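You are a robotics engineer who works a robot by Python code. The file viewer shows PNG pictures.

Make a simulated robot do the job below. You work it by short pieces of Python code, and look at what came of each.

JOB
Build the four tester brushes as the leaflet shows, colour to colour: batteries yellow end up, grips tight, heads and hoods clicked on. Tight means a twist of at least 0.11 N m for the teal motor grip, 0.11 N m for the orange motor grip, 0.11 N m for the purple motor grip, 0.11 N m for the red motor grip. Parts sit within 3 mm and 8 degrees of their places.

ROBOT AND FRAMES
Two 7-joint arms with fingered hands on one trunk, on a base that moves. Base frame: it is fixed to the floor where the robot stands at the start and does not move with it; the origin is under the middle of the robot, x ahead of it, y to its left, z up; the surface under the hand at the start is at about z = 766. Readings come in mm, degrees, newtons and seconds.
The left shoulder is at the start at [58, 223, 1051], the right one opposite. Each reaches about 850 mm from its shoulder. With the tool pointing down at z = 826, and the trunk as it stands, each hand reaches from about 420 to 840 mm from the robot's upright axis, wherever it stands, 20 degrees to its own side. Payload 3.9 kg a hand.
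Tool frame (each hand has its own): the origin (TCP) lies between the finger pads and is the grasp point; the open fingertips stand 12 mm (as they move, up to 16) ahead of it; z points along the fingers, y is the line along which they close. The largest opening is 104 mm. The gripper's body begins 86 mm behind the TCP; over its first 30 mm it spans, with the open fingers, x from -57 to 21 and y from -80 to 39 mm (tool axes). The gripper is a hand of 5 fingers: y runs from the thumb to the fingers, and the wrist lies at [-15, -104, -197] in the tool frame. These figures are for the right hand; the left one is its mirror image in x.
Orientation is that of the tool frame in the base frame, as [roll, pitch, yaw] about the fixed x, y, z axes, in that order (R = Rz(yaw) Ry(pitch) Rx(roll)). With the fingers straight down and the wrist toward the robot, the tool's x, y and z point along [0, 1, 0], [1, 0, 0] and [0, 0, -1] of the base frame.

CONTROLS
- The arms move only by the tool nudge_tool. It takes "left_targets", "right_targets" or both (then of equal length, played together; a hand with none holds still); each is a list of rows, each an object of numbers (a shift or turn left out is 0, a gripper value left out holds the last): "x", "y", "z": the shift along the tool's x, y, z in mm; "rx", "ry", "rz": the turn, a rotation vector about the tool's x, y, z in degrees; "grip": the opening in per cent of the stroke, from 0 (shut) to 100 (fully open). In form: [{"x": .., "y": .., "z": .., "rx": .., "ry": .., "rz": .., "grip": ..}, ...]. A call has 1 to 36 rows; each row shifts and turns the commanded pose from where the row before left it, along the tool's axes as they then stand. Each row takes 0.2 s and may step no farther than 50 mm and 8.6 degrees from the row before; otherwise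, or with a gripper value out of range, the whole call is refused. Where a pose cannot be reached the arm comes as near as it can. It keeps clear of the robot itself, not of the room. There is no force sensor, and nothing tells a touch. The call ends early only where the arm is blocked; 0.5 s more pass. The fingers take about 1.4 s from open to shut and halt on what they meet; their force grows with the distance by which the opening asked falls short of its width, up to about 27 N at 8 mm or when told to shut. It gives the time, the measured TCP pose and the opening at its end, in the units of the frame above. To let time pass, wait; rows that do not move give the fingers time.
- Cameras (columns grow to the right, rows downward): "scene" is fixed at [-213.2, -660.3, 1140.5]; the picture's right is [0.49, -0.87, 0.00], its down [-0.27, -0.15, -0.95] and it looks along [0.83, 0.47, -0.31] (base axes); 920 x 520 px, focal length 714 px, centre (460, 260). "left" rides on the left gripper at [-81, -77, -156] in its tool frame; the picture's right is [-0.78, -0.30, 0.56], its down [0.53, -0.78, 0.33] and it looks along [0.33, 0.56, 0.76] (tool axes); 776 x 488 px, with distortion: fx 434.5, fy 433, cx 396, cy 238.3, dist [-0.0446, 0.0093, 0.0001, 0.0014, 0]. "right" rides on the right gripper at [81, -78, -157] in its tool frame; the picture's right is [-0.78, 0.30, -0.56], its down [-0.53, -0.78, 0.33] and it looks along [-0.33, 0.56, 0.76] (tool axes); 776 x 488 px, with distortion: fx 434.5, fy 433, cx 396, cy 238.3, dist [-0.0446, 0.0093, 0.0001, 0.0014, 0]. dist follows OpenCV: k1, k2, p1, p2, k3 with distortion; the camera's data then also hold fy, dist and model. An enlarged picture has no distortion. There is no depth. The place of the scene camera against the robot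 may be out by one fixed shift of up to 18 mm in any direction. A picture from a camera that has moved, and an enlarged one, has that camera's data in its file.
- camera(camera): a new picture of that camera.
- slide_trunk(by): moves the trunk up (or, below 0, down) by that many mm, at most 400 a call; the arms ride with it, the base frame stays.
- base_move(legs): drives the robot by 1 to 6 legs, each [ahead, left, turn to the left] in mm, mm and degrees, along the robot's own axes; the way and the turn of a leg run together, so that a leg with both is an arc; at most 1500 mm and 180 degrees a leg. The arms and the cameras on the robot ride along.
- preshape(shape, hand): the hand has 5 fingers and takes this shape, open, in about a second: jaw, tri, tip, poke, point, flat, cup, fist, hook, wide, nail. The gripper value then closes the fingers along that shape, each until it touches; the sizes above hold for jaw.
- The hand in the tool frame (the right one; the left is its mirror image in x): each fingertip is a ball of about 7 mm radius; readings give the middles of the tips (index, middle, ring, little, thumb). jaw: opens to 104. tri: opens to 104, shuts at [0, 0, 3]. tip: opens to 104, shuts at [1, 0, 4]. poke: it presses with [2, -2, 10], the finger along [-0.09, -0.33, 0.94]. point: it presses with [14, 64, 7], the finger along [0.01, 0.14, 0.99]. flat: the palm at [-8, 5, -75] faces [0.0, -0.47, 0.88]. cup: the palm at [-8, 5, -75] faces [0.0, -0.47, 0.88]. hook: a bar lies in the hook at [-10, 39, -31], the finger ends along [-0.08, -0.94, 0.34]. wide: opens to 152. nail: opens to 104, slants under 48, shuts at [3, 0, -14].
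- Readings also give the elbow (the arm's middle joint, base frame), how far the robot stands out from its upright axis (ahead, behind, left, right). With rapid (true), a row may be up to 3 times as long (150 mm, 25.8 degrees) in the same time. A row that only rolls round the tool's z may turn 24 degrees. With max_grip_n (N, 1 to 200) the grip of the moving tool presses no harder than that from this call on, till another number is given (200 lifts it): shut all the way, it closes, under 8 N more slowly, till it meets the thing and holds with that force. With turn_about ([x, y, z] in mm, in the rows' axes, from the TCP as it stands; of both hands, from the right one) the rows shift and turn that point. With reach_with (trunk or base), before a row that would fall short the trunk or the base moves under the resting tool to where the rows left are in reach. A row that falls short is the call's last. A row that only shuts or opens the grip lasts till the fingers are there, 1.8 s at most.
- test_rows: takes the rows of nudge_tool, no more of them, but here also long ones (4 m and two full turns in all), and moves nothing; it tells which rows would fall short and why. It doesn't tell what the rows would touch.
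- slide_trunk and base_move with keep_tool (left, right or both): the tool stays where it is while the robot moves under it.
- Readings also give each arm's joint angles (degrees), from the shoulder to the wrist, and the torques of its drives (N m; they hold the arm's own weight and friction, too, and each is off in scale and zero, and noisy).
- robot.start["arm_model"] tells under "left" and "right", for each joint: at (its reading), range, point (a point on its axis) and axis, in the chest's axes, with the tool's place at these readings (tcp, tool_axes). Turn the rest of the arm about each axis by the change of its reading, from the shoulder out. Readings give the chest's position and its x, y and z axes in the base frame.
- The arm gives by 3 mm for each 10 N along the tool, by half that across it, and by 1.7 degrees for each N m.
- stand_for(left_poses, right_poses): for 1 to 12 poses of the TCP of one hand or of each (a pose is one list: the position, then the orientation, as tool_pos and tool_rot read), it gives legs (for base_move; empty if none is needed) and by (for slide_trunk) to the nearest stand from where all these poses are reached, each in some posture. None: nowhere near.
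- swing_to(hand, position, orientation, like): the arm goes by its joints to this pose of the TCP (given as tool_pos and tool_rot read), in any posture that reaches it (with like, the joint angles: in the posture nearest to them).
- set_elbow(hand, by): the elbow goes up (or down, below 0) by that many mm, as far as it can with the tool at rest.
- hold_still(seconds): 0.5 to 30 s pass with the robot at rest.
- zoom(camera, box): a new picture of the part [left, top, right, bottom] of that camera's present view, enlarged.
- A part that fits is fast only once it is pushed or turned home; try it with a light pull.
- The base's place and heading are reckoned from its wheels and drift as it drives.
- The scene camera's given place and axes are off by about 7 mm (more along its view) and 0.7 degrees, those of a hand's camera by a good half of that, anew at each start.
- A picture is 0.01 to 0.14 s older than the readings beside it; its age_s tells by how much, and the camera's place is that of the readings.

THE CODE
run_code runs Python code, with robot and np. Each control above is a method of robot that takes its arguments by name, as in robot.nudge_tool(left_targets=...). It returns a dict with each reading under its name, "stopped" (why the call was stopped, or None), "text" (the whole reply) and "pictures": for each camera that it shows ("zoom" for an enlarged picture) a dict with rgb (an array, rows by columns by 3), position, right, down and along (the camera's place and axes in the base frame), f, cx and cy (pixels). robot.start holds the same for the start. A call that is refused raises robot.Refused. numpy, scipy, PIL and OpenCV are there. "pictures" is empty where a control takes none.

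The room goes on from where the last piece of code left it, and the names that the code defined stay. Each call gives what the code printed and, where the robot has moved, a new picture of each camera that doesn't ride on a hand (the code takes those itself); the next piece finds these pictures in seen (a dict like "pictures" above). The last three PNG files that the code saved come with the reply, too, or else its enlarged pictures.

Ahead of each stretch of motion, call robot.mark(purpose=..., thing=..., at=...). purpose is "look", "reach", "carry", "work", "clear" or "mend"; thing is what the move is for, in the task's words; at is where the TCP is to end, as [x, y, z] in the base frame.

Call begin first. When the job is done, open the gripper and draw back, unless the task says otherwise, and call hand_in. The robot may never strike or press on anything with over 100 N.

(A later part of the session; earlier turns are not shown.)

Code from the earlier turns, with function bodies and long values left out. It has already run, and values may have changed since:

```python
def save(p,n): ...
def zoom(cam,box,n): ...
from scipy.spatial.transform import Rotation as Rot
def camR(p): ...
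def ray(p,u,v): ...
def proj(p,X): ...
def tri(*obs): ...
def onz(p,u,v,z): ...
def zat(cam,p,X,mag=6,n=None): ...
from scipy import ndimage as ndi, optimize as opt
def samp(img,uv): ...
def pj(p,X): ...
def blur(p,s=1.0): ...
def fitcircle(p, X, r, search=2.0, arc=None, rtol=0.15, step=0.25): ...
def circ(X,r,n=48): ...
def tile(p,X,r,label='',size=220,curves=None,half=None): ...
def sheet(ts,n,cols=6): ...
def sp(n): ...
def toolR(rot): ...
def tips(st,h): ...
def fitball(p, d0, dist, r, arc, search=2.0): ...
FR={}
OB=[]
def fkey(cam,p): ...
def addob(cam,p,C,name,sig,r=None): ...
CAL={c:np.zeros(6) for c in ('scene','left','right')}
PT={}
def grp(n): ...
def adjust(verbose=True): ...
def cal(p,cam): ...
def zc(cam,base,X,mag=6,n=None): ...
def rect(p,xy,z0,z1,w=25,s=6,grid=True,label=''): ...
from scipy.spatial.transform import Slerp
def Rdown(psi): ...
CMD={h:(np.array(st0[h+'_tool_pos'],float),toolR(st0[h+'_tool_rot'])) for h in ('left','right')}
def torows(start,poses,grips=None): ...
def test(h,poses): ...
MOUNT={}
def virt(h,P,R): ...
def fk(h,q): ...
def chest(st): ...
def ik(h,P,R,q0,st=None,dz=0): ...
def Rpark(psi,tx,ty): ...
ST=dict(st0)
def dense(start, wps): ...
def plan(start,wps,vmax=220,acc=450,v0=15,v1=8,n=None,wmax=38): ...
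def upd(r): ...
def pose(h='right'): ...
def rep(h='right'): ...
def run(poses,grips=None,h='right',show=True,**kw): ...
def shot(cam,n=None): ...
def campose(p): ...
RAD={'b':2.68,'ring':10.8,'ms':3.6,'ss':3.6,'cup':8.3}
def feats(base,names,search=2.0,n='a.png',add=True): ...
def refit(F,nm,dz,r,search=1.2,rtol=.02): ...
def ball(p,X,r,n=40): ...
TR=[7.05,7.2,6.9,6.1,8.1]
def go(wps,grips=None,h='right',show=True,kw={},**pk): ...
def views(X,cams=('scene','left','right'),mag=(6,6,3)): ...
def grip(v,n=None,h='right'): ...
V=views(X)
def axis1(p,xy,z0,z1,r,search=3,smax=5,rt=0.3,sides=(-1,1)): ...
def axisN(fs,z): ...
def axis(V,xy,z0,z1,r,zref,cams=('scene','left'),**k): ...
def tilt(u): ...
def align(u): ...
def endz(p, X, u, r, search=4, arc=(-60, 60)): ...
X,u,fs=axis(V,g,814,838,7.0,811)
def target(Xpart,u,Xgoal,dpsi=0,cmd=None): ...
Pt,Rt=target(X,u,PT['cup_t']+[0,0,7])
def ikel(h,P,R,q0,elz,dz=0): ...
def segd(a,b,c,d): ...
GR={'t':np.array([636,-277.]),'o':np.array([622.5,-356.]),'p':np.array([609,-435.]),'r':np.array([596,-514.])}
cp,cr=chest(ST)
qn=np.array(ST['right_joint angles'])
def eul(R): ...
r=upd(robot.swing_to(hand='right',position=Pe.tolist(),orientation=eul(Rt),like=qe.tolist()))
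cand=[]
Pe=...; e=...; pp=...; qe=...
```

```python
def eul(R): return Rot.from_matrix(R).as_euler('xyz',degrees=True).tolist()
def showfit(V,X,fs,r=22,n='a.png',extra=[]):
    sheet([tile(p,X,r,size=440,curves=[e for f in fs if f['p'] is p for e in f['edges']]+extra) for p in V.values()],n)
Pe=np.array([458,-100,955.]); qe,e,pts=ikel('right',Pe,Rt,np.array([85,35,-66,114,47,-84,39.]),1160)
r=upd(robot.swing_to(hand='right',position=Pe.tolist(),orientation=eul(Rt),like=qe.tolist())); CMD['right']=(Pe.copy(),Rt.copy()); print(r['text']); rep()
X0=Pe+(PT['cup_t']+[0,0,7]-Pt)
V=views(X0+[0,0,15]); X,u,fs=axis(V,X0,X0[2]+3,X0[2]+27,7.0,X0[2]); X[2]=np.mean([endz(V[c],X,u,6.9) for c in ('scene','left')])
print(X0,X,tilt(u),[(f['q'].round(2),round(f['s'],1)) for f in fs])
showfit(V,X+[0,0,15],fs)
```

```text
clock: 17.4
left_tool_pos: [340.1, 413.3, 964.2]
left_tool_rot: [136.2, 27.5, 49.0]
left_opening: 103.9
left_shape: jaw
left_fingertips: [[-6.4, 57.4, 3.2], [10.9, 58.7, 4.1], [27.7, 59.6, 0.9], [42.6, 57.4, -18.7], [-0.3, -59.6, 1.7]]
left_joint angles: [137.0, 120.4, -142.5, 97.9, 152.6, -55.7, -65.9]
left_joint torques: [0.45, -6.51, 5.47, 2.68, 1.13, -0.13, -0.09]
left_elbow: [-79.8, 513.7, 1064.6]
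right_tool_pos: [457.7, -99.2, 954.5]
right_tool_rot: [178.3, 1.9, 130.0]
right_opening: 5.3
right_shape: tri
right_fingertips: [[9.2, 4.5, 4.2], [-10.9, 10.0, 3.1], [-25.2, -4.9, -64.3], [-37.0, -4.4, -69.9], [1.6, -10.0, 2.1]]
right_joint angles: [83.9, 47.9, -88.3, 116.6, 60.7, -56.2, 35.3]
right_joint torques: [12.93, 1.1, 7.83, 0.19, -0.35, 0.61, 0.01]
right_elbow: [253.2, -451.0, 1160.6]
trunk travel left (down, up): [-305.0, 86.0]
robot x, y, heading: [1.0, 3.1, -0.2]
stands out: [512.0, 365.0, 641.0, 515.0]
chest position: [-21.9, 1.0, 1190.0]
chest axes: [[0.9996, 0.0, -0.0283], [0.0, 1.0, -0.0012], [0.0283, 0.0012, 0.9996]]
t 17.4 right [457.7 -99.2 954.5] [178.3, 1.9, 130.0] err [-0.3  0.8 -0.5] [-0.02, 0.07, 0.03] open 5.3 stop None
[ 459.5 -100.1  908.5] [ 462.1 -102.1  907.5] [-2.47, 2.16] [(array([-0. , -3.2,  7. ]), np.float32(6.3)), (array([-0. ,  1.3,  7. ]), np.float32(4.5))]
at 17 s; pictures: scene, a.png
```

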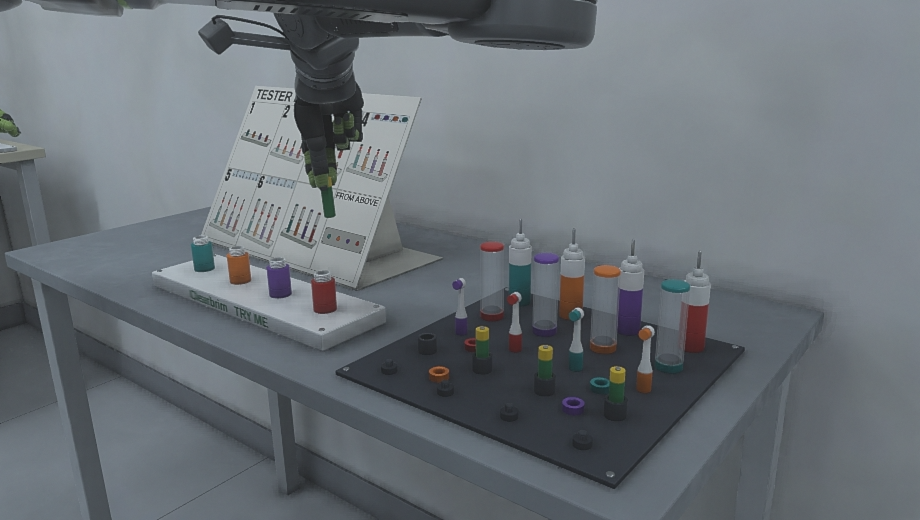

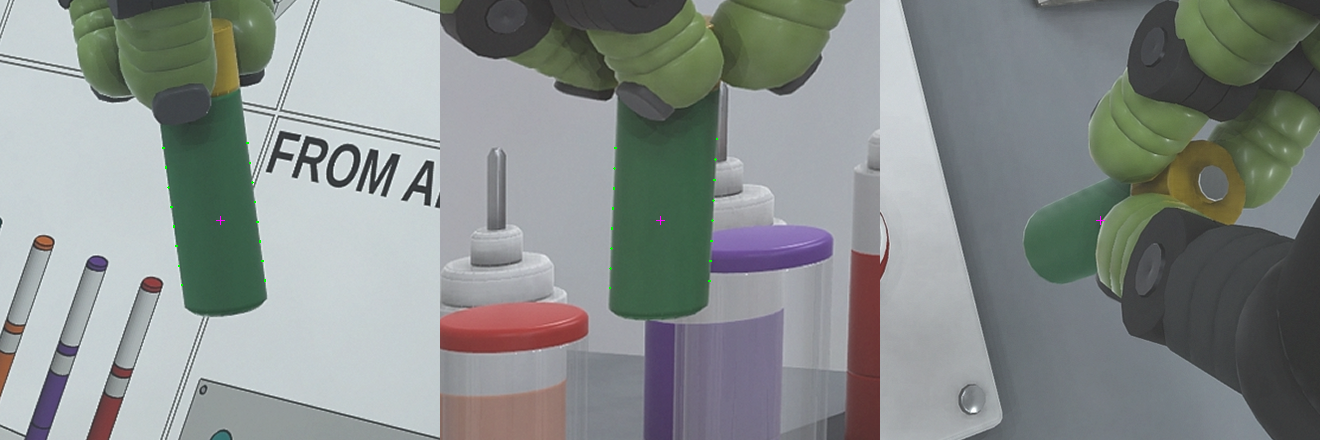

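```python
def meas_batt(c,zb,show=True):
    cup=PT['cup_'+c]; V=views(np.r_[cup[:2],(zb+815)/2+8])
    X,u,fs=axis(V,cup,zb+3,zb+26,7.0,zb); X[2]=np.mean([endz(V[k],X,u,6.9) for k in ('scene','left')])
    C,uc,fc=axis(V,cup,796,820,14.9,833.8,smax=0)
    print('battery',X.round(2),'tilt',tilt(u),'cup',C.round(2),'off',np.round((X-C),2).tolist(),[(f['q'].round(2).tolist(),round(float(f['s']),1)) for f in fs+fc])
    if show: showfit(V,np.r_[cup[:2],(zb+815)/2+8],fs+fc,r=26)
    return X,u,C
Pt,Rt=target(X,u,PT['cup_r']+[0,0,6])
robot.mark(purpose='carry',thing='first battery to the red base',at=Pt.tolist())
go([(Pt+[0,0,25],Rt,20),(Pt,None)],vmax=120,acc=250)
X,u,C=meas_batt('r',839.8); print(ST['right_fingertips'])
```

```text
t 18.7 right [458.1 -86.7 887.9] [178.7, -1.2, 130.0] err [ 1.4 -1.   0.3] [-0.06, -0.11, 0.03] open 5.1 stop None
battery [459.3 -85.4 839.5] tilt [0.59, -2.7] cup [458.7 -86.2 833.8] off [0.59, 0.82, 5.65] [([0.48, 2.45, 7.05], 5.8), ([-0.6, 0.65, 7.0], 2.9), ([0.1, 0.0, 14.9], 4.7), ([0.12, 0.0, 15.0], 3.6)]
[[8.9, 3.5, 3.5], [-8.8, 10.2, 3.8], [-25.2, -4.9, -64.3], [-37.0, -4.4, -69.9], [-1.3, -10.3, 3.5]]
at 19 s; pictures: scene, a.png
```

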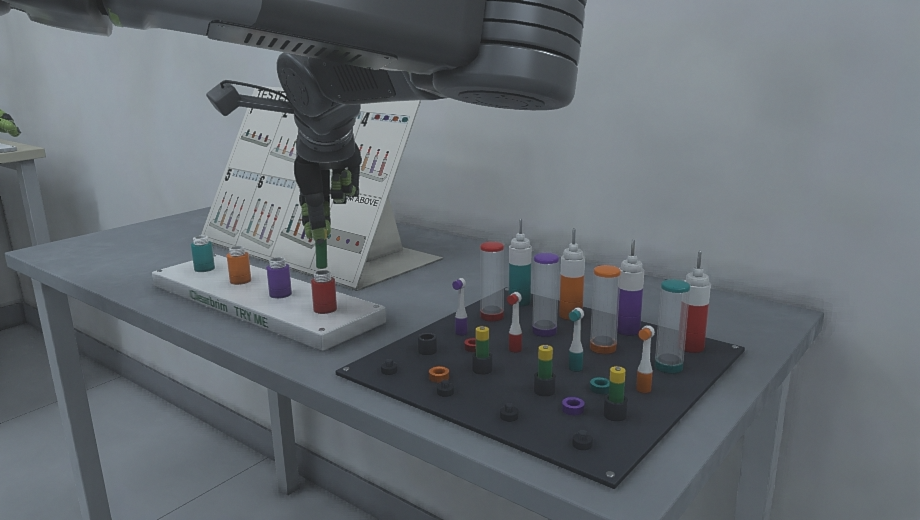

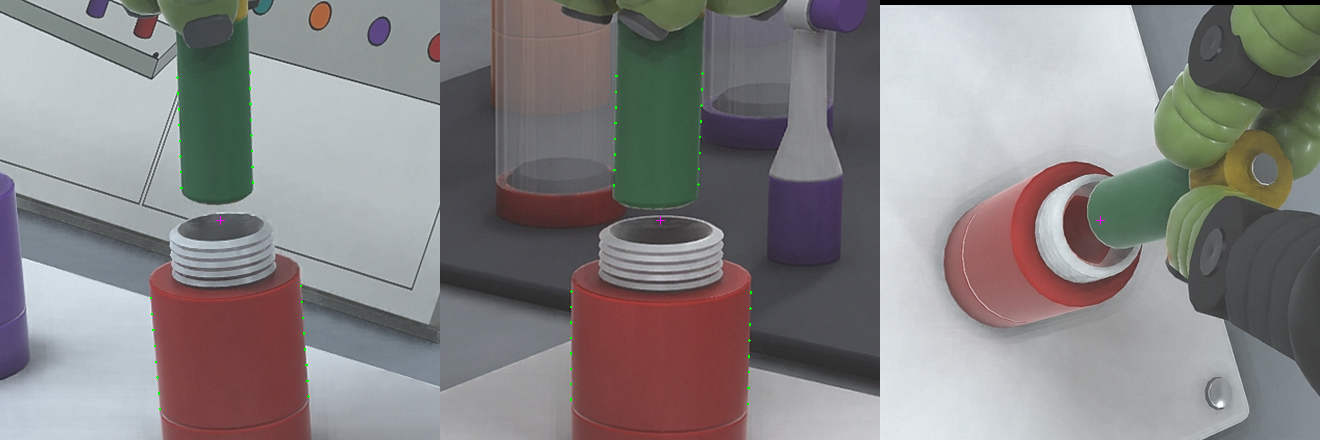

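```python
import time
X,u,C=meas_batt('r',839.8,False)
time.sleep(0.5)
X,u,C=meas_batt('r',839.8,False)
save(shot('right'),'a.png')
```

```text
battery [459.3 -85.3 839.5] tilt [0.55, -2.73] cup [458.7 -86.2 833.8] off [0.6, 0.83, 5.65] [([0.48, 2.45, 7.05], 5.8), ([-0.6, 0.7, 7.0], 3.0), ([0.1, 0.0, 14.9], 4.7), ([0.12, 0.0, 15.0], 3.7)]
battery [459.3 -85.3 839.5] tilt [0.55, -2.73] cup [458.7 -86.2 833.8] off [0.6, 0.83, 5.65] [([0.48, 2.45, 7.05], 5.8), ([-0.6, 0.7, 7.0], 3.0), ([0.1, 0.0, 14.9], 4.6), ([0.12, 0.0, 15.0], 3.8)]
at 19 s; pictures: a.png
```

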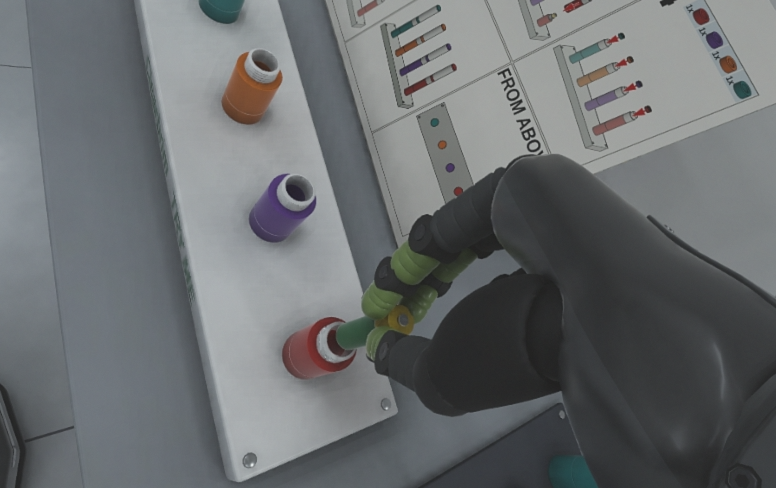

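```python
def rotto(t):
    u=np.r_[np.radians(t),1.]; return align(u/np.linalg.norm(u)).T
top=X+u*44; P0,R0c=CMD['right']; Rn=rotto([-0.9,0.4])@Rdown(40)
Pn=np.r_[C[:2],top[2]]+Rn@R0c.T@(P0-top)
run([(Pn*0.6+P0*0.4-[0,0,1],Slerp([0,1],Rot.from_matrix([R0c,Rn]))(.6).as_matrix()),(Pn-[0,0,2.5],Rn),(Pn-[0,0,4.5],Rn),(Pn-[0,0,8],Rn),(Pn-[0,0,13],Rn)])
cup=PT['cup_r']; V=views(cup+[0,0,8]); X,u,fs=axis(V,cup,838,853,7.0,833.8); print(X-C,tilt(u)); showfit(V,cup+[0,0,8],fs,r=26)
```

```text
t 20.1 right [456.1 -84.8 875.8] [179.6, 1.2, 130.1] err [ 0.5 -0.5  1.3] [-0.26, -0.18, 0.1] open 5.8 stop None
[-0.3  0.1  0. ] [-2.65, -1.06]
at 20 s; pictures: scene, a.png
```

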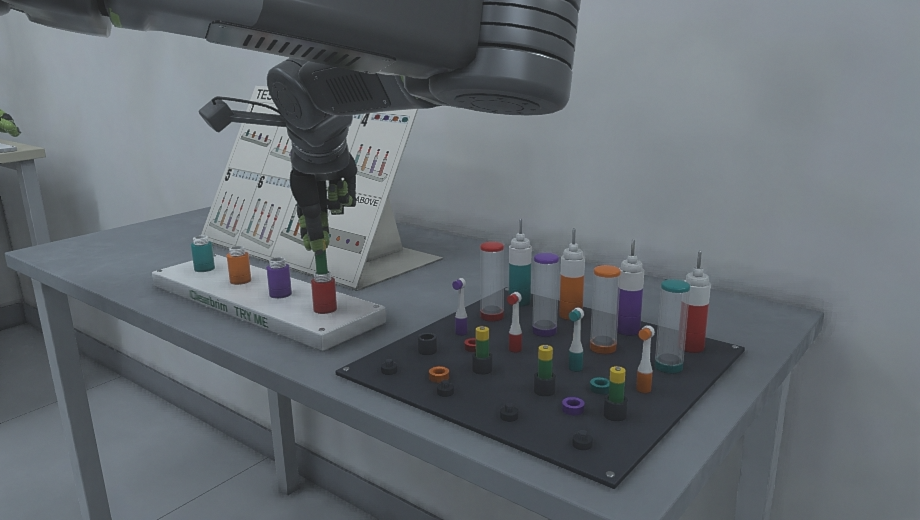

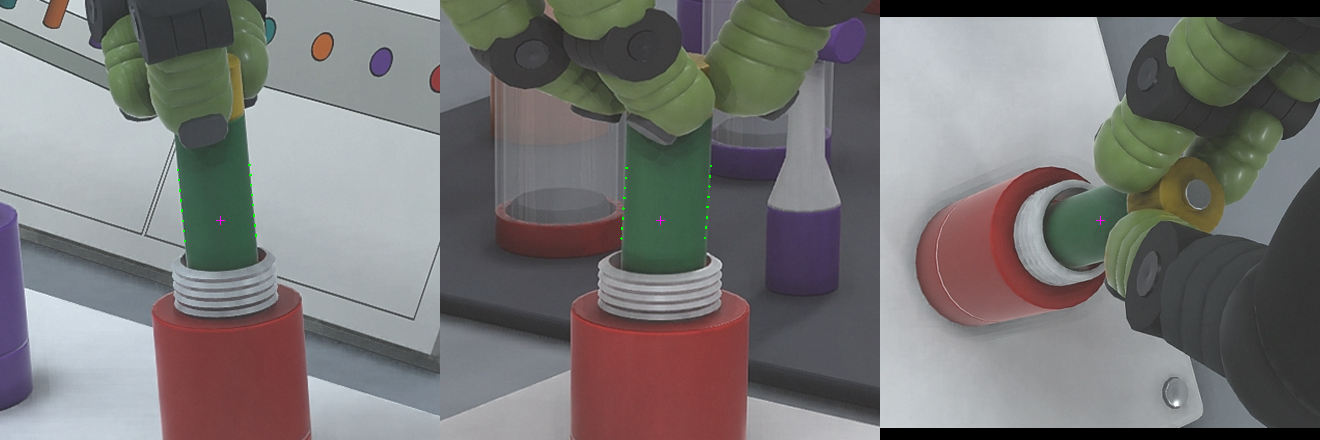

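```python
P0,R0c=CMD['right']
go([(P0+[1.3,0.5,-8],None,4),(P0+[1.3,0.5,-27],None)],vmax=50,acc=150)
robot.mark(purpose='clear',thing='first battery',at=CMD['right'][0].tolist())
grip(33)
V=views(cup+[0,0,8]); sheet([rect(V[k],cup,815,865) for k in ('scene','left')],'a.png'); save(V['right'],'b.png')
```

```text
t 21.3 right [458.3 -83.4 847.3] [179.6, 1.1, 130.1] err [ 1.4  0.4 -0.2] [-0.19, -0.11, 0.1] open 5.9 stop None
t 23.1 right [458.5 -83.5 847.5] [179.7, 1.1, 130.0] err [1.6 0.3 0. ] [-0.25, -0.04, 0.0] open 35.4 stop None
[[8.8, 23.9, 3.7], [-9.0, 24.4, 4.0], [-25.5, -6.5, -56.2], [-36.1, -8.3, -62.0], [0.0, -24.6, 2.4]]
at 23 s; pictures: scene, a.png, b.png
```

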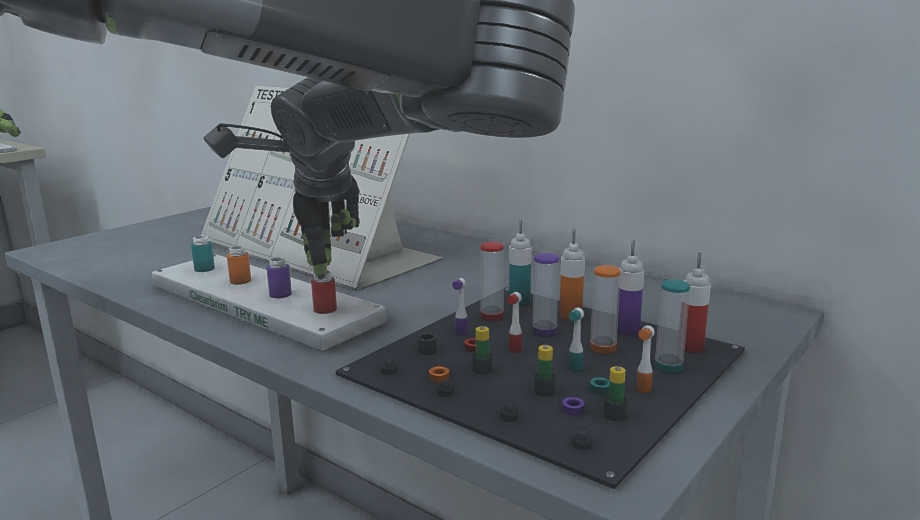

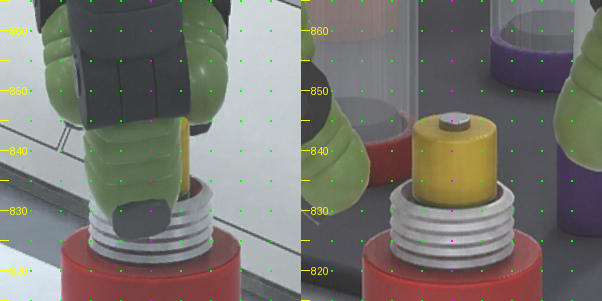

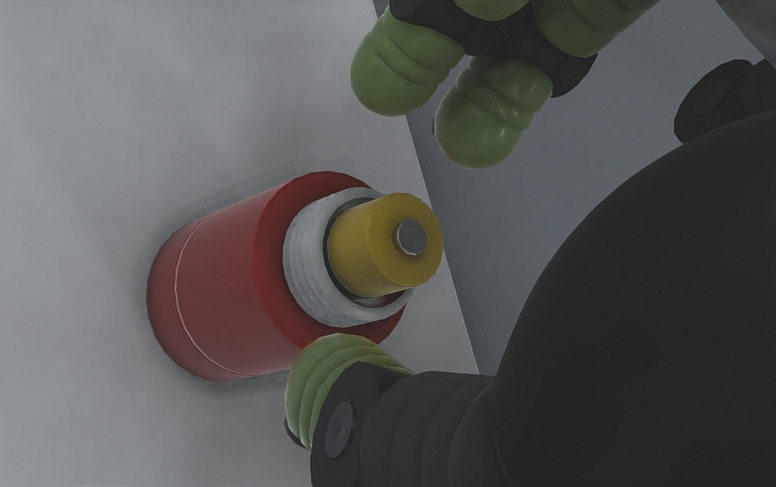

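```python
MOUNT['right']=(np.array([81.,-78.1,-156.9]),MOUNT['right'][1]); MOUNT['left']=(np.array([-81.,-77.3,-156.2]),MOUNT['left'][1])
print(Rot.from_matrix(MOUNT['right'][1].T@pose()[1].T@V['right']['R0']).as_rotvec(degrees=True).round(2).tolist())
def toolcam(p):
    t,M=MOUNT[p['cam']]; q={k:v for k,v in p.items() if k in('rgb','f','fy','cx','cy','dist')}
    q.update(position=t.copy(),right=M[:,0],down=M[:,1],along=M[:,2]); return cal(q,p['cam'])
tp=toolcam(V['right']); TIP33={0:np.array([8.75,24.0,3.5]),1:np.array([-8.75,24.1,3.85]),4:np.array([0.1,-24.8,2.1])}
ts=[]; OB[:]=[o for o in OB if not (o['k'][0]=='right' and not isinstance(o['name'],str))]
for i,arc in ((0,(40,210)),(1,(30,200)),(4,(170,280))):
    T=TIP33[i]; d=T-tp['position']; C_,rf,cv=fitball(tp,d/np.linalg.norm(d),np.linalg.norm(d),TR[i],arc); print(i,np.round(C_-T,2).tolist(),rf); ts.append(tile(tp,C_,8,curves=[cv]))
    addob('right',tp,C_,T,0.35 if i<4 else 0.7); RIGID=OB[-1]['k']
sheet(ts,'a.png')
import inspect
def adjust(verbose=1):
    names=sorted({o['name'] for o in OB if isinstance(o['name'],str)})
    fk_=[k for k in FR if k[0]!='scene' and k!=RIGID and any(o['k']==k for o in OB)]; cams=['scene','left','right']
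    x0=np.r_[np.concatenate([CAL[c] for c in cams]),np.concatenate([FD.get(k,np.zeros(6)) for k in fk_]),np.concatenate([PT[n] for n in names]),10.8]
    def unp(x):
        cal={c:x[6*i:6*i+6] for i,c in enumerate(cams)}; fd={k:x[18+6*i:24+6*i] for i,k in enumerate(fk_)}
        b=18+6*len(fk_); return cal,fd,{n:x[b+3*i:b+3*i+3] for i,n in enumerate(names)}
    ks=list({o['k'] for o in OB}); ki=np.array([ks.index(o['k']) for o in OB]); P0=np.array([FR[k][1] for k in ks]); Rk=np.array([FR[k][2] for k in ks])
    D=np.array([o['d'] for o in OB]); SG=np.array([o['sig'] for o in OB]); AN=np.array([o['ang'] or 0 for o in OB]); gs=[[n for n in names if grp(n)==g] for g in {grp(n) for n in names}]
    def res(x,det=False):
        cal,fd,pt=unp(x); q=np.array([cal[k[0]]+fd.get(k,0) for k in ks])
        Pk=P0+np.einsum('nij,nj->ni',Rk,q[:,:3]); RR=Rk@Rot.from_rotvec(np.radians(q[:,3:])).as_matrix()
        X=np.array([pt[o['name']] if isinstance(o['name'],str) else o['name'] for o in OB]); c=np.einsum('nj,nji->ni',X-Pk[ki],RR[ki]); dist=np.linalg.norm(c,axis=1); e=c-D*dist[:,None]
        if det: return np.linalg.norm(e,axis=1)
        out=[(e/SG[:,None]).ravel(),((AN*dist-x[-1])/0.05)[AN>0],cal['scene']/[12,12,12,.6,.6,.6],cal['left']/[3,3,6,.35,.35,.35],cal['right']/[3,3,6,.35,.35,.35]]
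        out+=[fd[k]/[.7,.7,.7,.06,.06,.06] for k in fk_]
        for g in gs: zz=np.array([pt[n][2] for n in g]); out.append((zz-zz.mean())/0.1)
        cs=[pt['cup_'+c] for c in 'topr']; out+=[(cs[0]-2*cs[1]+cs[2])[:2]/.1,(cs[1]-2*cs[2]+cs[3])[:2]/.1]
        return np.concatenate(out)
    s=opt.least_squares(res,x0,loss='soft_l1',f_scale=2.0); cal,fd,pt=unp(s.x); CAL.update({c:v.copy() for c,v in cal.items()}); PT.update({n:v.copy() for n,v in pt.items()}); FD.update({k:v.copy() for k,v in fd.items()})
    if verbose:
        print('cost',round(s.cost,1),{c:np.round(CAL[c],2).tolist() for c in cams})
        if verbose>1: print({n:PT[n].round(1).tolist() for n in names})
        print('bad',[(o['k'][0],o['name'] if isinstance(o['name'],str) else 'tip',round(e,1)) for o,e in zip(OB,res(s.x,True)) if e>2.0*o['sig']])
FD={}
def truepose(p):
    k=fkey(p['cam'],p); q=FD.get(k,np.zeros(6)); t,M=MOUNT[p['cam']]; Rc=p['R0']@Rot.from_rotvec(np.radians(q[3:])).as_matrix(); R=Rc@M.T
    return p['pos0']+p['R0']@q[:3]-R@t,R
hov=np.r_[PT['b2'][:2],848]; P0=CMD['right'][0]
pl=plan(CMD['right'],[(np.r_[P0[:2],885],None,30),(hov+[0,0,35],Rdown(40),40),(hov,None)])
t=test('right',pl); print(t['text'][:200])
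if 'every row' in t['text']:
    robot.mark(purpose='reach',thing='second battery',at=[*hov[:2],813]); run(pl); print(ST['right_joint angles'],ST['right_elbow']); R2=shot('right','b.png')
```

```text
[0.12, 0.08, -0.02]
0 [-0.67, -0.9, 0.27] 6.750000000000001
1 [-0.46, -0.39, -0.01] 7.050000000000002
4 [-0.61, -0.83, -0.04] 7.65
every row is in reach
right fingertips at the last pose, as now bent (base frame): [[446.0, -303.0, 844.0], [458.0, -317.0, 844.0], [444.0, -349.0, 904.0], [451.0, -358.0, 910.0], [414.0, -341.0, 845.
t 25.5 right [ 431.8 -325.3  849. ] [-180.0, 0.2, 130.0] err [-1.6 -0.3  1. ] [-0.15, -0.13, 0.0] open 35.4 stop None
[72.8, 76.0, -94.0, 105.5, 88.1, -33.5, -14.2] [109.9, -534.7, 1154.9]
at 26 s; pictures: scene, a.png, b.png
```

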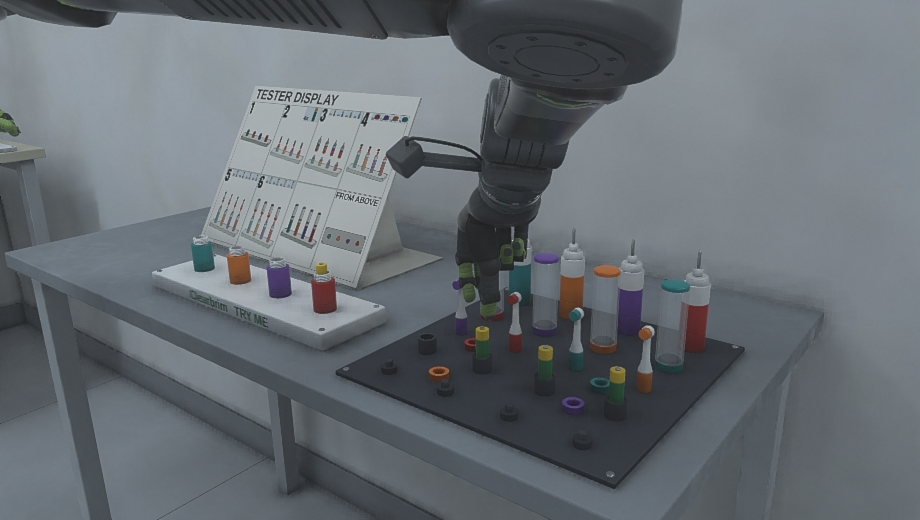

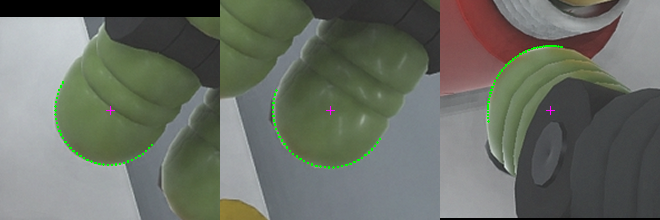

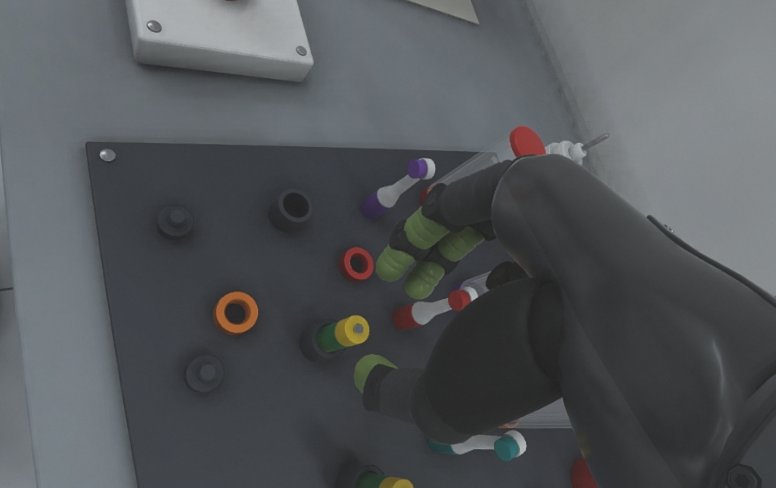

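```python
SIG={'b':.1,'ring':.12,'cup':.25}
def locate(base,names,n='a.png',search=2.4):
    F=feats(base,names,search=search,n=n)
    for nm,(zp,C,rf) in F.items():
        if abs(rf-RAD[grp(nm)])<0.45: addob('right',zp,C,nm,SIG.get(grp(nm),.3),rf if grp(nm)=='ring' else None)
    adjust(); P,R=truepose(base); print('true',P.round(2),'cmd',CMD['right'][0],'err',np.round(P-CMD['right'][0],2).tolist(),np.round(Rot.from_matrix(R@CMD['right'][1].T).as_rotvec(degrees=True),2).tolist()); return P,R
P,R=locate(R2,['b2','ring_o','ring_r','ms_nl','ss_nr','ss_fr']); print({n:PT[n].round(1).tolist() for n in PT})
```

```text
cost 20.1 {'scene': [0.94, 7.73, 22.72, -0.34, 0.0, 0.8], 'left': [2.2, 0.39, -9.96, 0.02, -0.22, 0.51], 'right': [-0.35, -1.73, 1.16, -0.28, -0.03, -0.05]}
bad []
true [ 432.8 -325.3  848.5] cmd [ 433.4 -325.   848. ] err [-0.51, -0.28, 0.46] [-0.03, -0.01, 0.02]
{'b1': [447.1, -245.6, 816.0], 'b2': [434.1, -324.6, 816.0], 'b3': [421.0, -403.6, 816.0], 'b4': [407.9, -482.6, 816.0], 'cup_o': [488.3, 91.6, 833.7], 'cup_p': [473.8, 3.1, 833.7], 'cup_r': [459.3, -85.5, 833.7], 'cup_t': [502.8, 180.1, 833.7], 'ms_fl': [672.0, -240.6, 766.8], 'ms_fr': [620.5, -559.2, 766.8], 'ms_nl': [364.9, -190.6, 766.8], 'ms_nr': [312.4, -508.3, 766.8], 'ring_o': [395.8, -291.9, 773.7], 'ring_p': [398.9, -442.9, 773.7], 'ring_r': [478.4, -290.1, 773.7], 'ring_t': [451.4, -453.4, 773.7], 'ss_fr': [497.1, -138.4, 784.4], 'ss_nr': [406.6, -123.3, 784.4]}
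at 26 s; pictures: a.png
```

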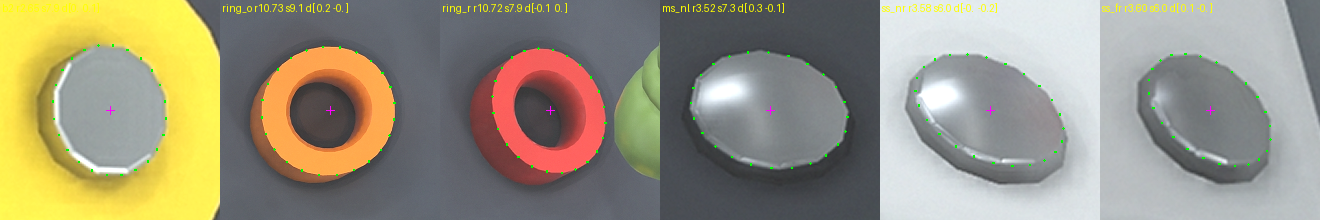

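```python
def down_to(g,Ptrue,**k):
    P0=CMD['right'][0]; e=Ptrue-P0; g=np.array(g)-e
    return go([(np.r_[g[:2],g[2]+(P0[2]-g[2])*0.5],None,10),(g,None)],**{**dict(vmax=100,acc=250),**k})
g=np.r_[PT['b2'][:2],812.5]; down_to(g,P)
grip(0,8)
V=views(g-[0,0,8]); sheet([tile(p,g-[0,0,8],22,size=440,curves=[]) for p in V.values()],'a.png')
```

```text
t 26.7 right [ 433.5 -324.4  811.8] [-180.0, 0.1, 130.0] err [-1.1 -0.1 -0.2] [-0.08, -0.06, -0.0] open 35.4 stop None
t 28.7 right [ 433.3 -325.5  812. ] [-180.0, 0.2, 130.0] err [-1.3 -1.2 -0. ] [-0.15, -0.13, 0.0] open 6.0 stop None
[[8.4, 7.7, 3.5], [-9.6, 9.9, 4.3], [-24.8, -7.3, -59.5], [-36.3, -7.0, -65.7], [0.1, -11.8, 3.2]]
at 29 s; pictures: scene, a.png
```

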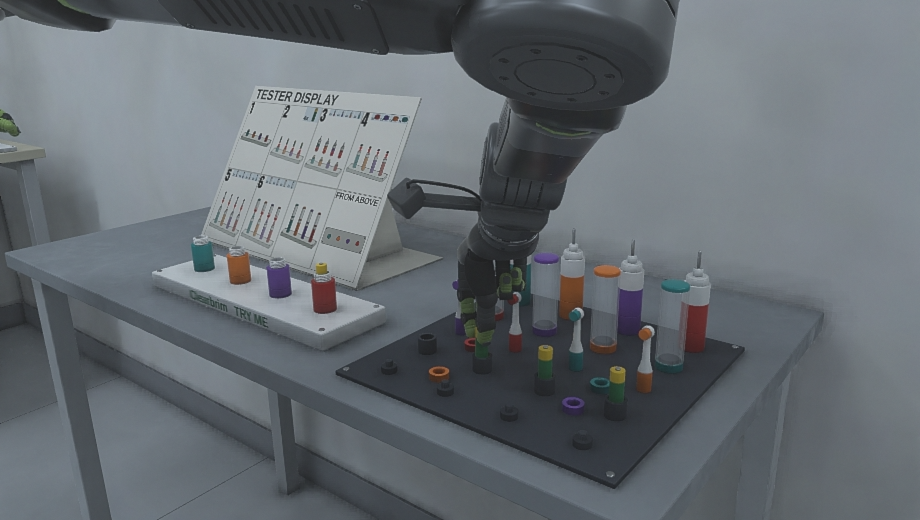

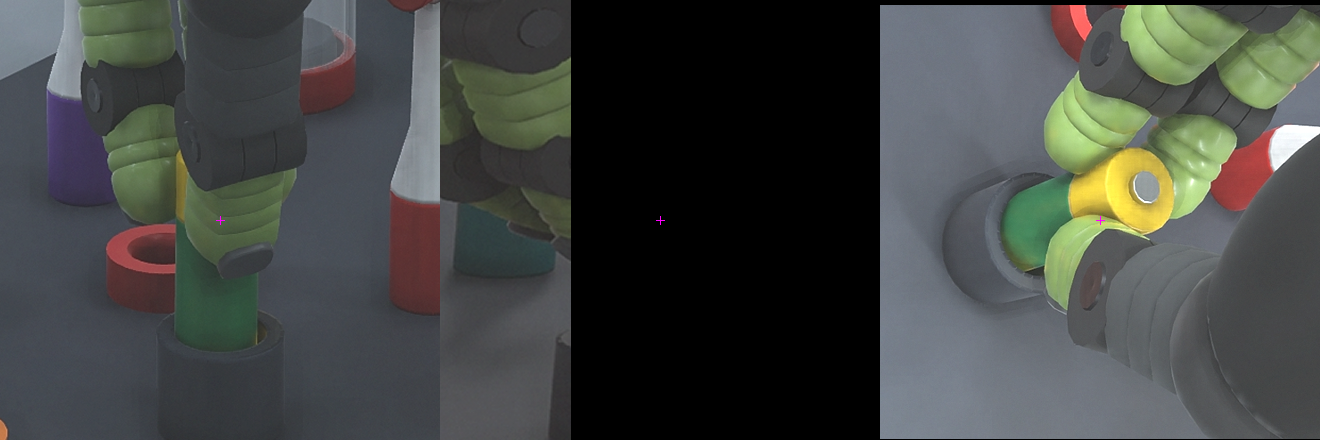

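```python
def carry(Pt,Rt,zc,lift,rad=35,**k):
    P0=CMD['right'][0]; Pt=np.array(Pt,float)
    wps=[(P0+[0,0,lift],CMD['right'][1],0.01),(np.r_[P0[:2],zc],None,max(rad,zc-P0[2]-lift)),(np.r_[Pt[:2],zc],Rt,min(rad,zc-Pt[2])),(Pt,None)]
    pl=plan(CMD['right'],wps,**{**dict(acc=350,v0=10),**k}); t=test('right',pl)
    if 'every row' not in t['text']: print(t['text']); raise Exception('reach')
    return pl
Pt=np.r_[PT['cup_t'][:2],887.]
pl=carry(Pt,Rdown(40),915,28)
robot.mark(purpose='carry',thing='second battery to the teal base',at=[*Pt[:2],846]); run(pl); print(ST['right_fingertips'],ST['right_joint angles'])
X,u,C=meas_batt('t',840.5)
```

```text
t 32.6 right [503.3 181.7 886.9] [-179.9, 0.2, 130.0] err [ 0.5  1.6 -0.1] [-0.22, -0.05, -0.0] open 5.6 stop None
[[8.4, 7.7, 3.5], [-9.6, 9.9, 4.3], [-25.0, -5.0, -65.0], [-37.5, -6.4, -70.4], [0.1, -11.8, 3.2]] [79.0, -3.2, -92.2, 70.8, 53.9, -55.4, 43.7]
battery [502.  182.3 841. ] tilt [3.12, -0.36] cup [503.5 181.1 833.8] off [-1.46, 1.18, 7.15] [([-0.0, 2.6, 6.9], 3.8), ([-0.03, -1.85, 6.95], 4.8), ([-0.08, 0.0, 14.7], 3.1), ([-1.18, 0.0, 14.8], 3.5)]
at 33 s; pictures: scene, a.png
```

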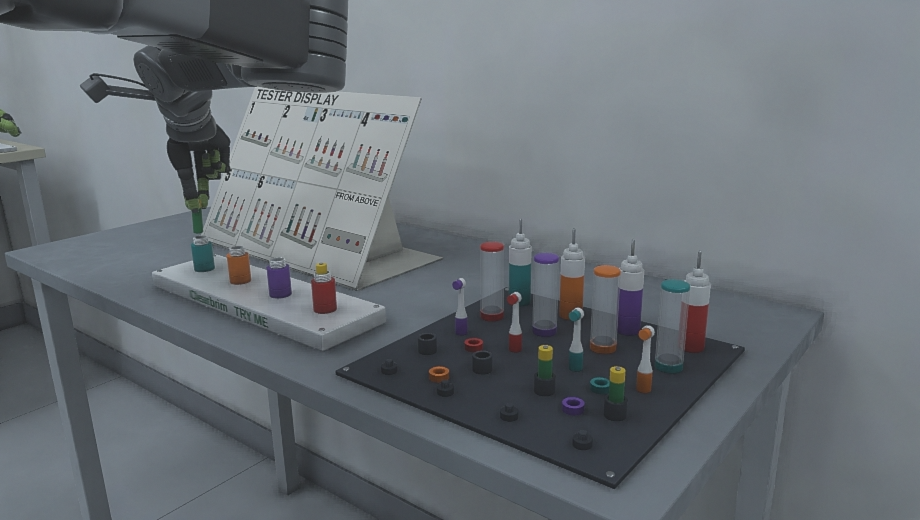

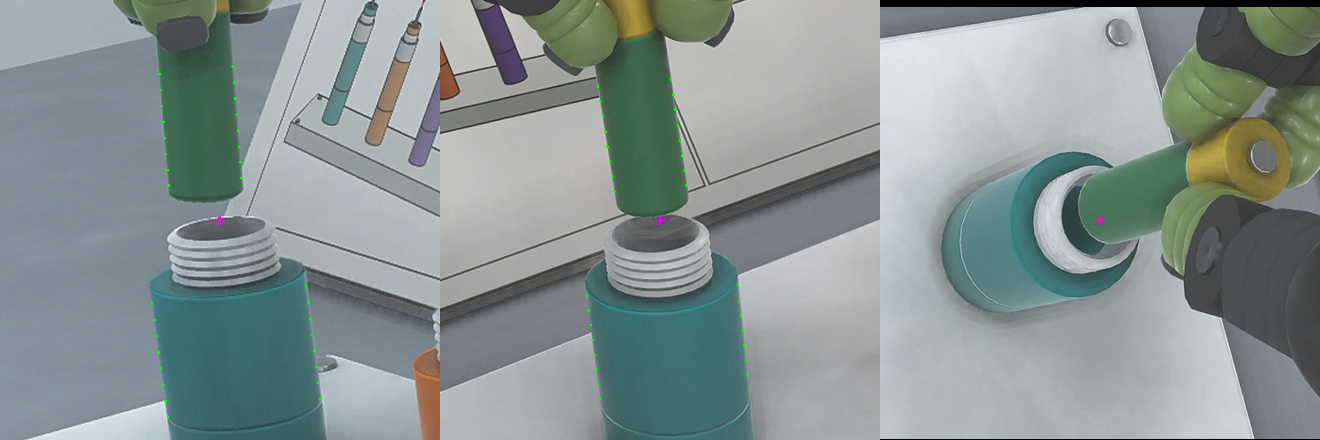

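```python
def lerp(A,B,t): return A[0]+(B[0]-A[0])*t,Slerp([0,1],Rot.from_matrix([A[1],B[1]]))(t).as_matrix()
def insert_rows(X,u,C,z_al,zs,frac=1.0,n_al=3):
    uu=np.r_[u[:2]*frac,u[2]]; uu/=np.linalg.norm(uu)
    A=CMD['right']; B=target(X,uu,np.r_[C[:2],z_al])
    pl=[]
    for t,tz in zip((np.sin(np.linspace(0,1,n_al+1)[1:]*np.pi/2)),np.linspace(0,1,n_al+1)[1:]):
        p,R=lerp(A,B,t); p[2]=A[0][2]+(B[0][2]-A[0][2])*tz; pl.append((p,R))
    return pl+[(B[0]+[0,0,z-z_al],B[1]) for z in zs]
run(insert_rows(X,u,C,837.5,[835.5,833,830,825,817,808,801.5,799]))
def chk_batt(c):
    cup=PT['cup_'+c]; V=views(cup+[0,0,8]); sheet([tile(p,cup+[0,0,5],20,size=400,curves=[]) for p in V.values()],'a.png'); print(ST['right_fingertips'])
chk_batt('t')
```

```text
t 35.1 right [502.3 179.4 845.2] [177.9, 1.9, 130.0] err [0.6 0.2 0.2] [0.25, 0.29, 0.04] open 5.6 stop None
[[8.4, 7.7, 3.5], [-9.6, 9.9, 4.3], [-25.0, -5.0, -65.0], [-37.5, -6.4, -70.4], [0.1, -11.8, 3.2]]
at 35 s; pictures: scene, a.png
```

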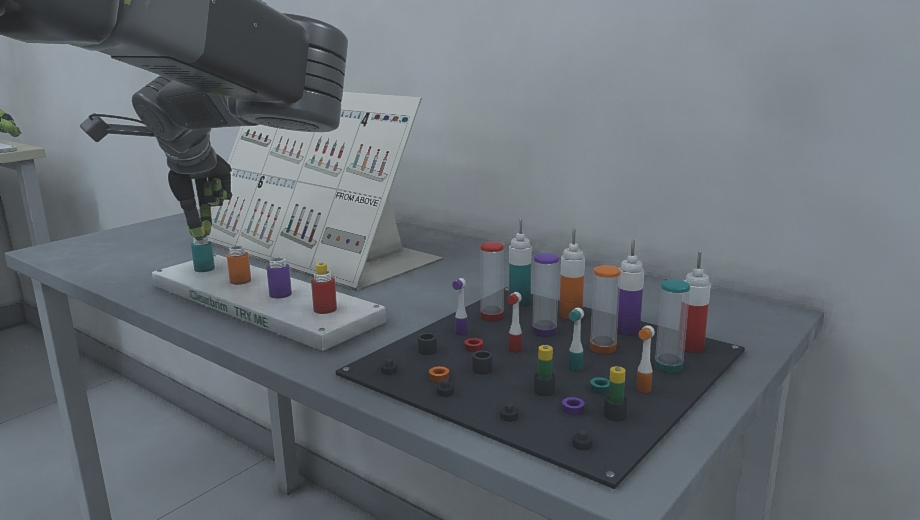

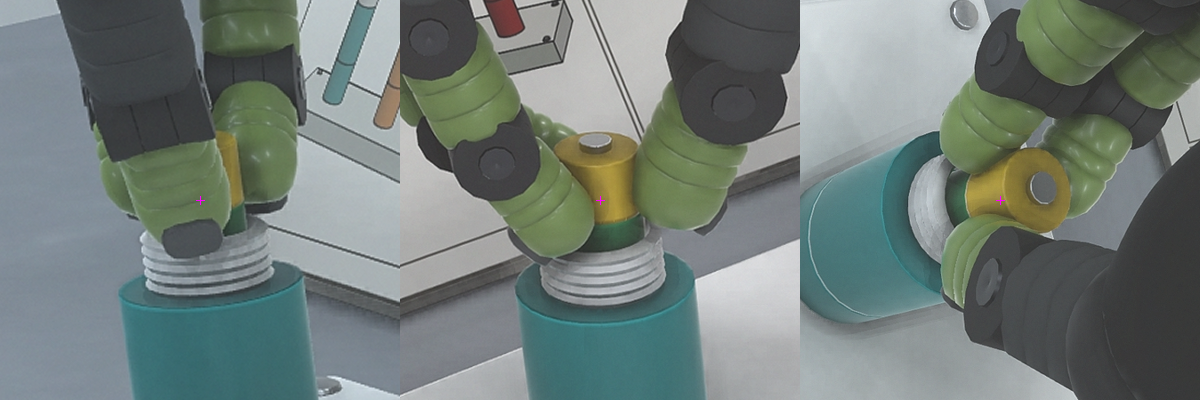

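```python
robot.mark(purpose='clear',thing='second battery',at=(CMD['right'][0]+[0,0,40]).tolist())
grip(33)
for nm in ('b3','b4'):
  for psi in (40,20,-50):
    for elz in (1150,1110):
        q,e,pts=ikel('right',np.r_[PT[nm][:2],812],Rdown(psi),np.array([72.8,76,-94,105,88,-33,-14.]),elz); print(nm,psi,q.round(),round(e,1),pts[3].round())
def travel(hov,R,zc,rad=40,**k):
    P0=CMD['right'][0]; hov=np.array(hov,float)
    pl=plan(CMD['right'],[(np.r_[P0[:2],zc],None,min(rad,max(1,(zc-P0[2])*0.7))),(np.r_[hov[:2],zc],R,rad),(hov,None)],**k)
    t=test('right',pl)
    if 'every row' not in t['text']: print(t['text']); raise Exception('reach')
    return pl
hov=np.r_[PT['b3'][:2],848]; pl=travel(hov,Rdown(40),888); print(len(pl))
```

```text
t 36.9 right [501.8 178.3 845. ] [177.9, 1.9, 130.0] err [ 0.1 -0.9 -0. ] [0.25, 0.29, 0.04] open 35.7 stop None
[[8.9, 24.1, 3.7], [-7.8, 25.2, 3.7], [-25.0, -6.8, -54.4], [-37.4, -8.2, -61.1], [-0.4, -25.3, 2.8]]
b3 40 [ 60.  79. -87.  93. 111. -31. -44.] 0.0 [  88. -536. 1150.]
b3 40 [ 26.  76. -44.  93. 100. -40. -40.] 0.0 [  69. -532. 1110.]
b3 20 [ 52.  81. -80. 102.  74. -26.   5.] 0.0 [  74. -539. 1150.]
b3 20 [ 15.  77. -36. 102.  72. -35.   0.] 0.0 [  54. -534. 1110.]
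b3 -50 [  76.   69. -107.  111.   34.  -73.  112.] 0.0 [ 147. -517. 1150.]
b3 -50 [ 53.  69. -78. 111.  30. -78. 104.] 0.0 [ 124. -518. 1110.]
b4 40 [ 49.  82. -75.  82. 126. -39. -66.] 0.0 [  70. -539. 1150.]
b4 40 [ 14.  76. -30.  82. 112. -47. -59.] 0.0 [  53. -534. 1110.]
b4 20 [ 21.  84. -47.  91. 101. -28. -27.] 0.0 [  47. -542. 1150.]
b4 20 [ -4.  77. -14.  91.  91. -37. -25.] 0.0 [  29. -536. 1110.]
b4 -50 [ 63.  79. -91. 107.  34. -64. 101.] 0.0 [  91. -535. 1150.]
b4 -50 [ 27.  76. -49. 107.  31. -69.  92.] 0.0 [  70. -532. 1110.]
17
at 37 s; pictures: scene
```

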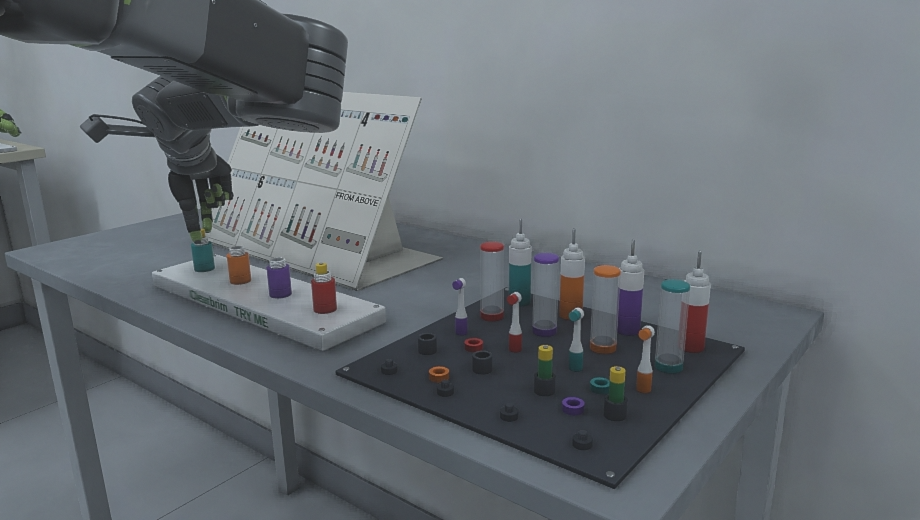

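```python
robot.mark(purpose='reach',thing='third battery',at=[*hov[:2],812.5]); run(pl); print(ST['right_joint angles'],ST['right_elbow'])
Rb=shot('right','b.png')
print({n:proj(Rb,PT[n]).round() for n in PT if n[:2] in('ri','ms','ss')})
P,R=locate(Rb,['b3','ring_o','ring_r','ms_nl'])
```

```text
t 40.8 right [ 421.3 -405.   848.6] [179.8, 0.0, 129.9] err [ 0.3 -1.4  0.6] [0.13, -0.15, -0.1] open 35.7 stop None
[68.6, 82.0, -90.3, 97.4, 108.0, -35.1, -39.3] [79.8, -545.9, 1166.2]
{'ms_fl': array([465.,  87.]), 'ms_fr': array([586., 418.]), 'ms_nl': array([85., 30.]), 'ms_nr': array([195., 687.]), 'ring_o': array([205., 176.]), 'ring_p': array([315., 430.]), 'ring_r': array([326., 153.]), 'ring_t': array([395., 400.]), 'ss_fr': array([274., -39.]), 'ss_nr': array([132., -79.])}
cost 21.6 {'scene': [0.84, 7.6, 22.77, -0.35, 0.01, 0.82], 'left': [2.2, 0.4, -10.01, 0.02, -0.22, 0.52], 'right': [-0.39, -1.79, 1.25, -0.31, -0.02, -0.05]}
bad []
true [ 422.2 -404.1  847.8] cmd [ 421.  -403.6  848. ] err [1.23, -0.56, -0.16] [0.28, -0.17, -0.08]
at 41 s; pictures: scene, b.png, a.png
```

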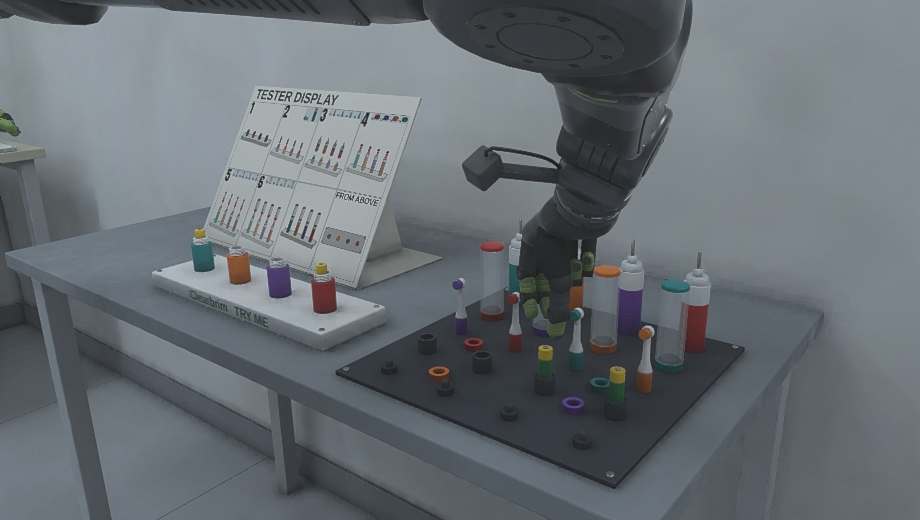

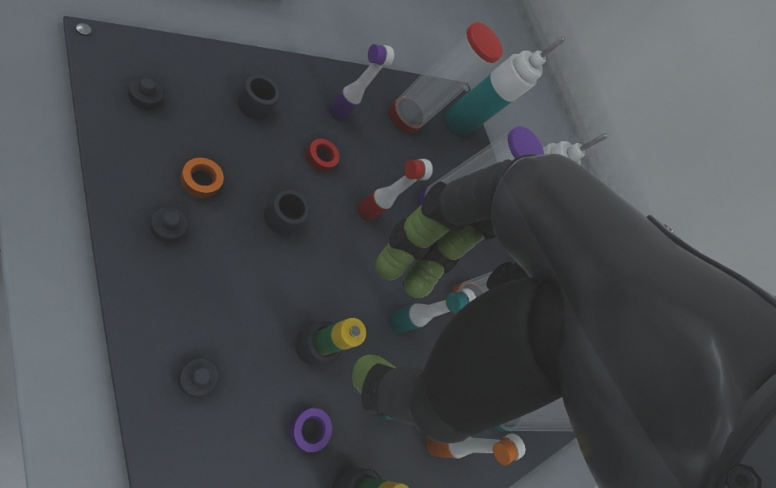

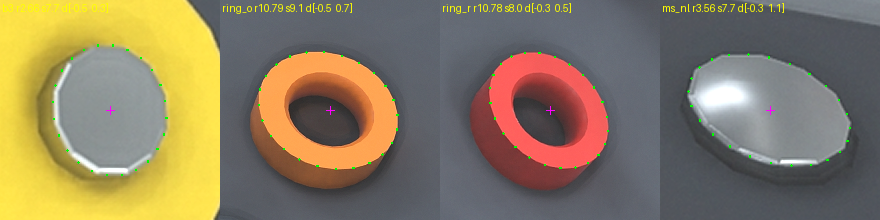

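```python
g=np.r_[PT['b3'][:2],812.5]+Rdown(40)@[-0.6,0,0]; down_to(g,P)
def nub_tool():
    p=toolcam(cal(zat('right',shot('right'),CMD['right'][0],mag=3),'right'))
    # fit in a frame whose z is up: flip the tool frame about y
    F=np.diag([-1.,1,-1]); q=dict(p); 
    for k in ('position','right','down','along'): q[k]=F@p[k]
    C,rf,s=fitcircle(q,[0,0,3.5],2.65,search=3,rtol=.03); return F@C,tile(q,C,12,size=440,curves=[circ(C,rf)])
a,t1=nub_tool(); grip(0,8); b,t2=nub_tool(); print(a,b); sheet([t1,t2],'a.png')
```

```text
t 42.6 right [ 420.3 -404.8  813.3] [179.8, 0.1, 129.9] err [ 0.3 -1.3  0.6] [0.05, -0.22, -0.1] open 35.7 stop None
t 44.4 right [ 420.3 -404.7  813.4] [179.8, 0.1, 129.9] err [ 0.3 -1.2  0.7] [0.05, -0.22, -0.1] open 5.4 stop None
[[9.0, 9.4, 3.9], [-9.5, 7.9, 4.0], [-24.5, -6.8, -56.2], [-37.0, -8.5, -62.5], [0.3, -12.7, 2.7]]
[ 0.5  0.3 -3.5] [ 0.1 -0.8 -3.5]
at 44 s; pictures: scene, a.png
```

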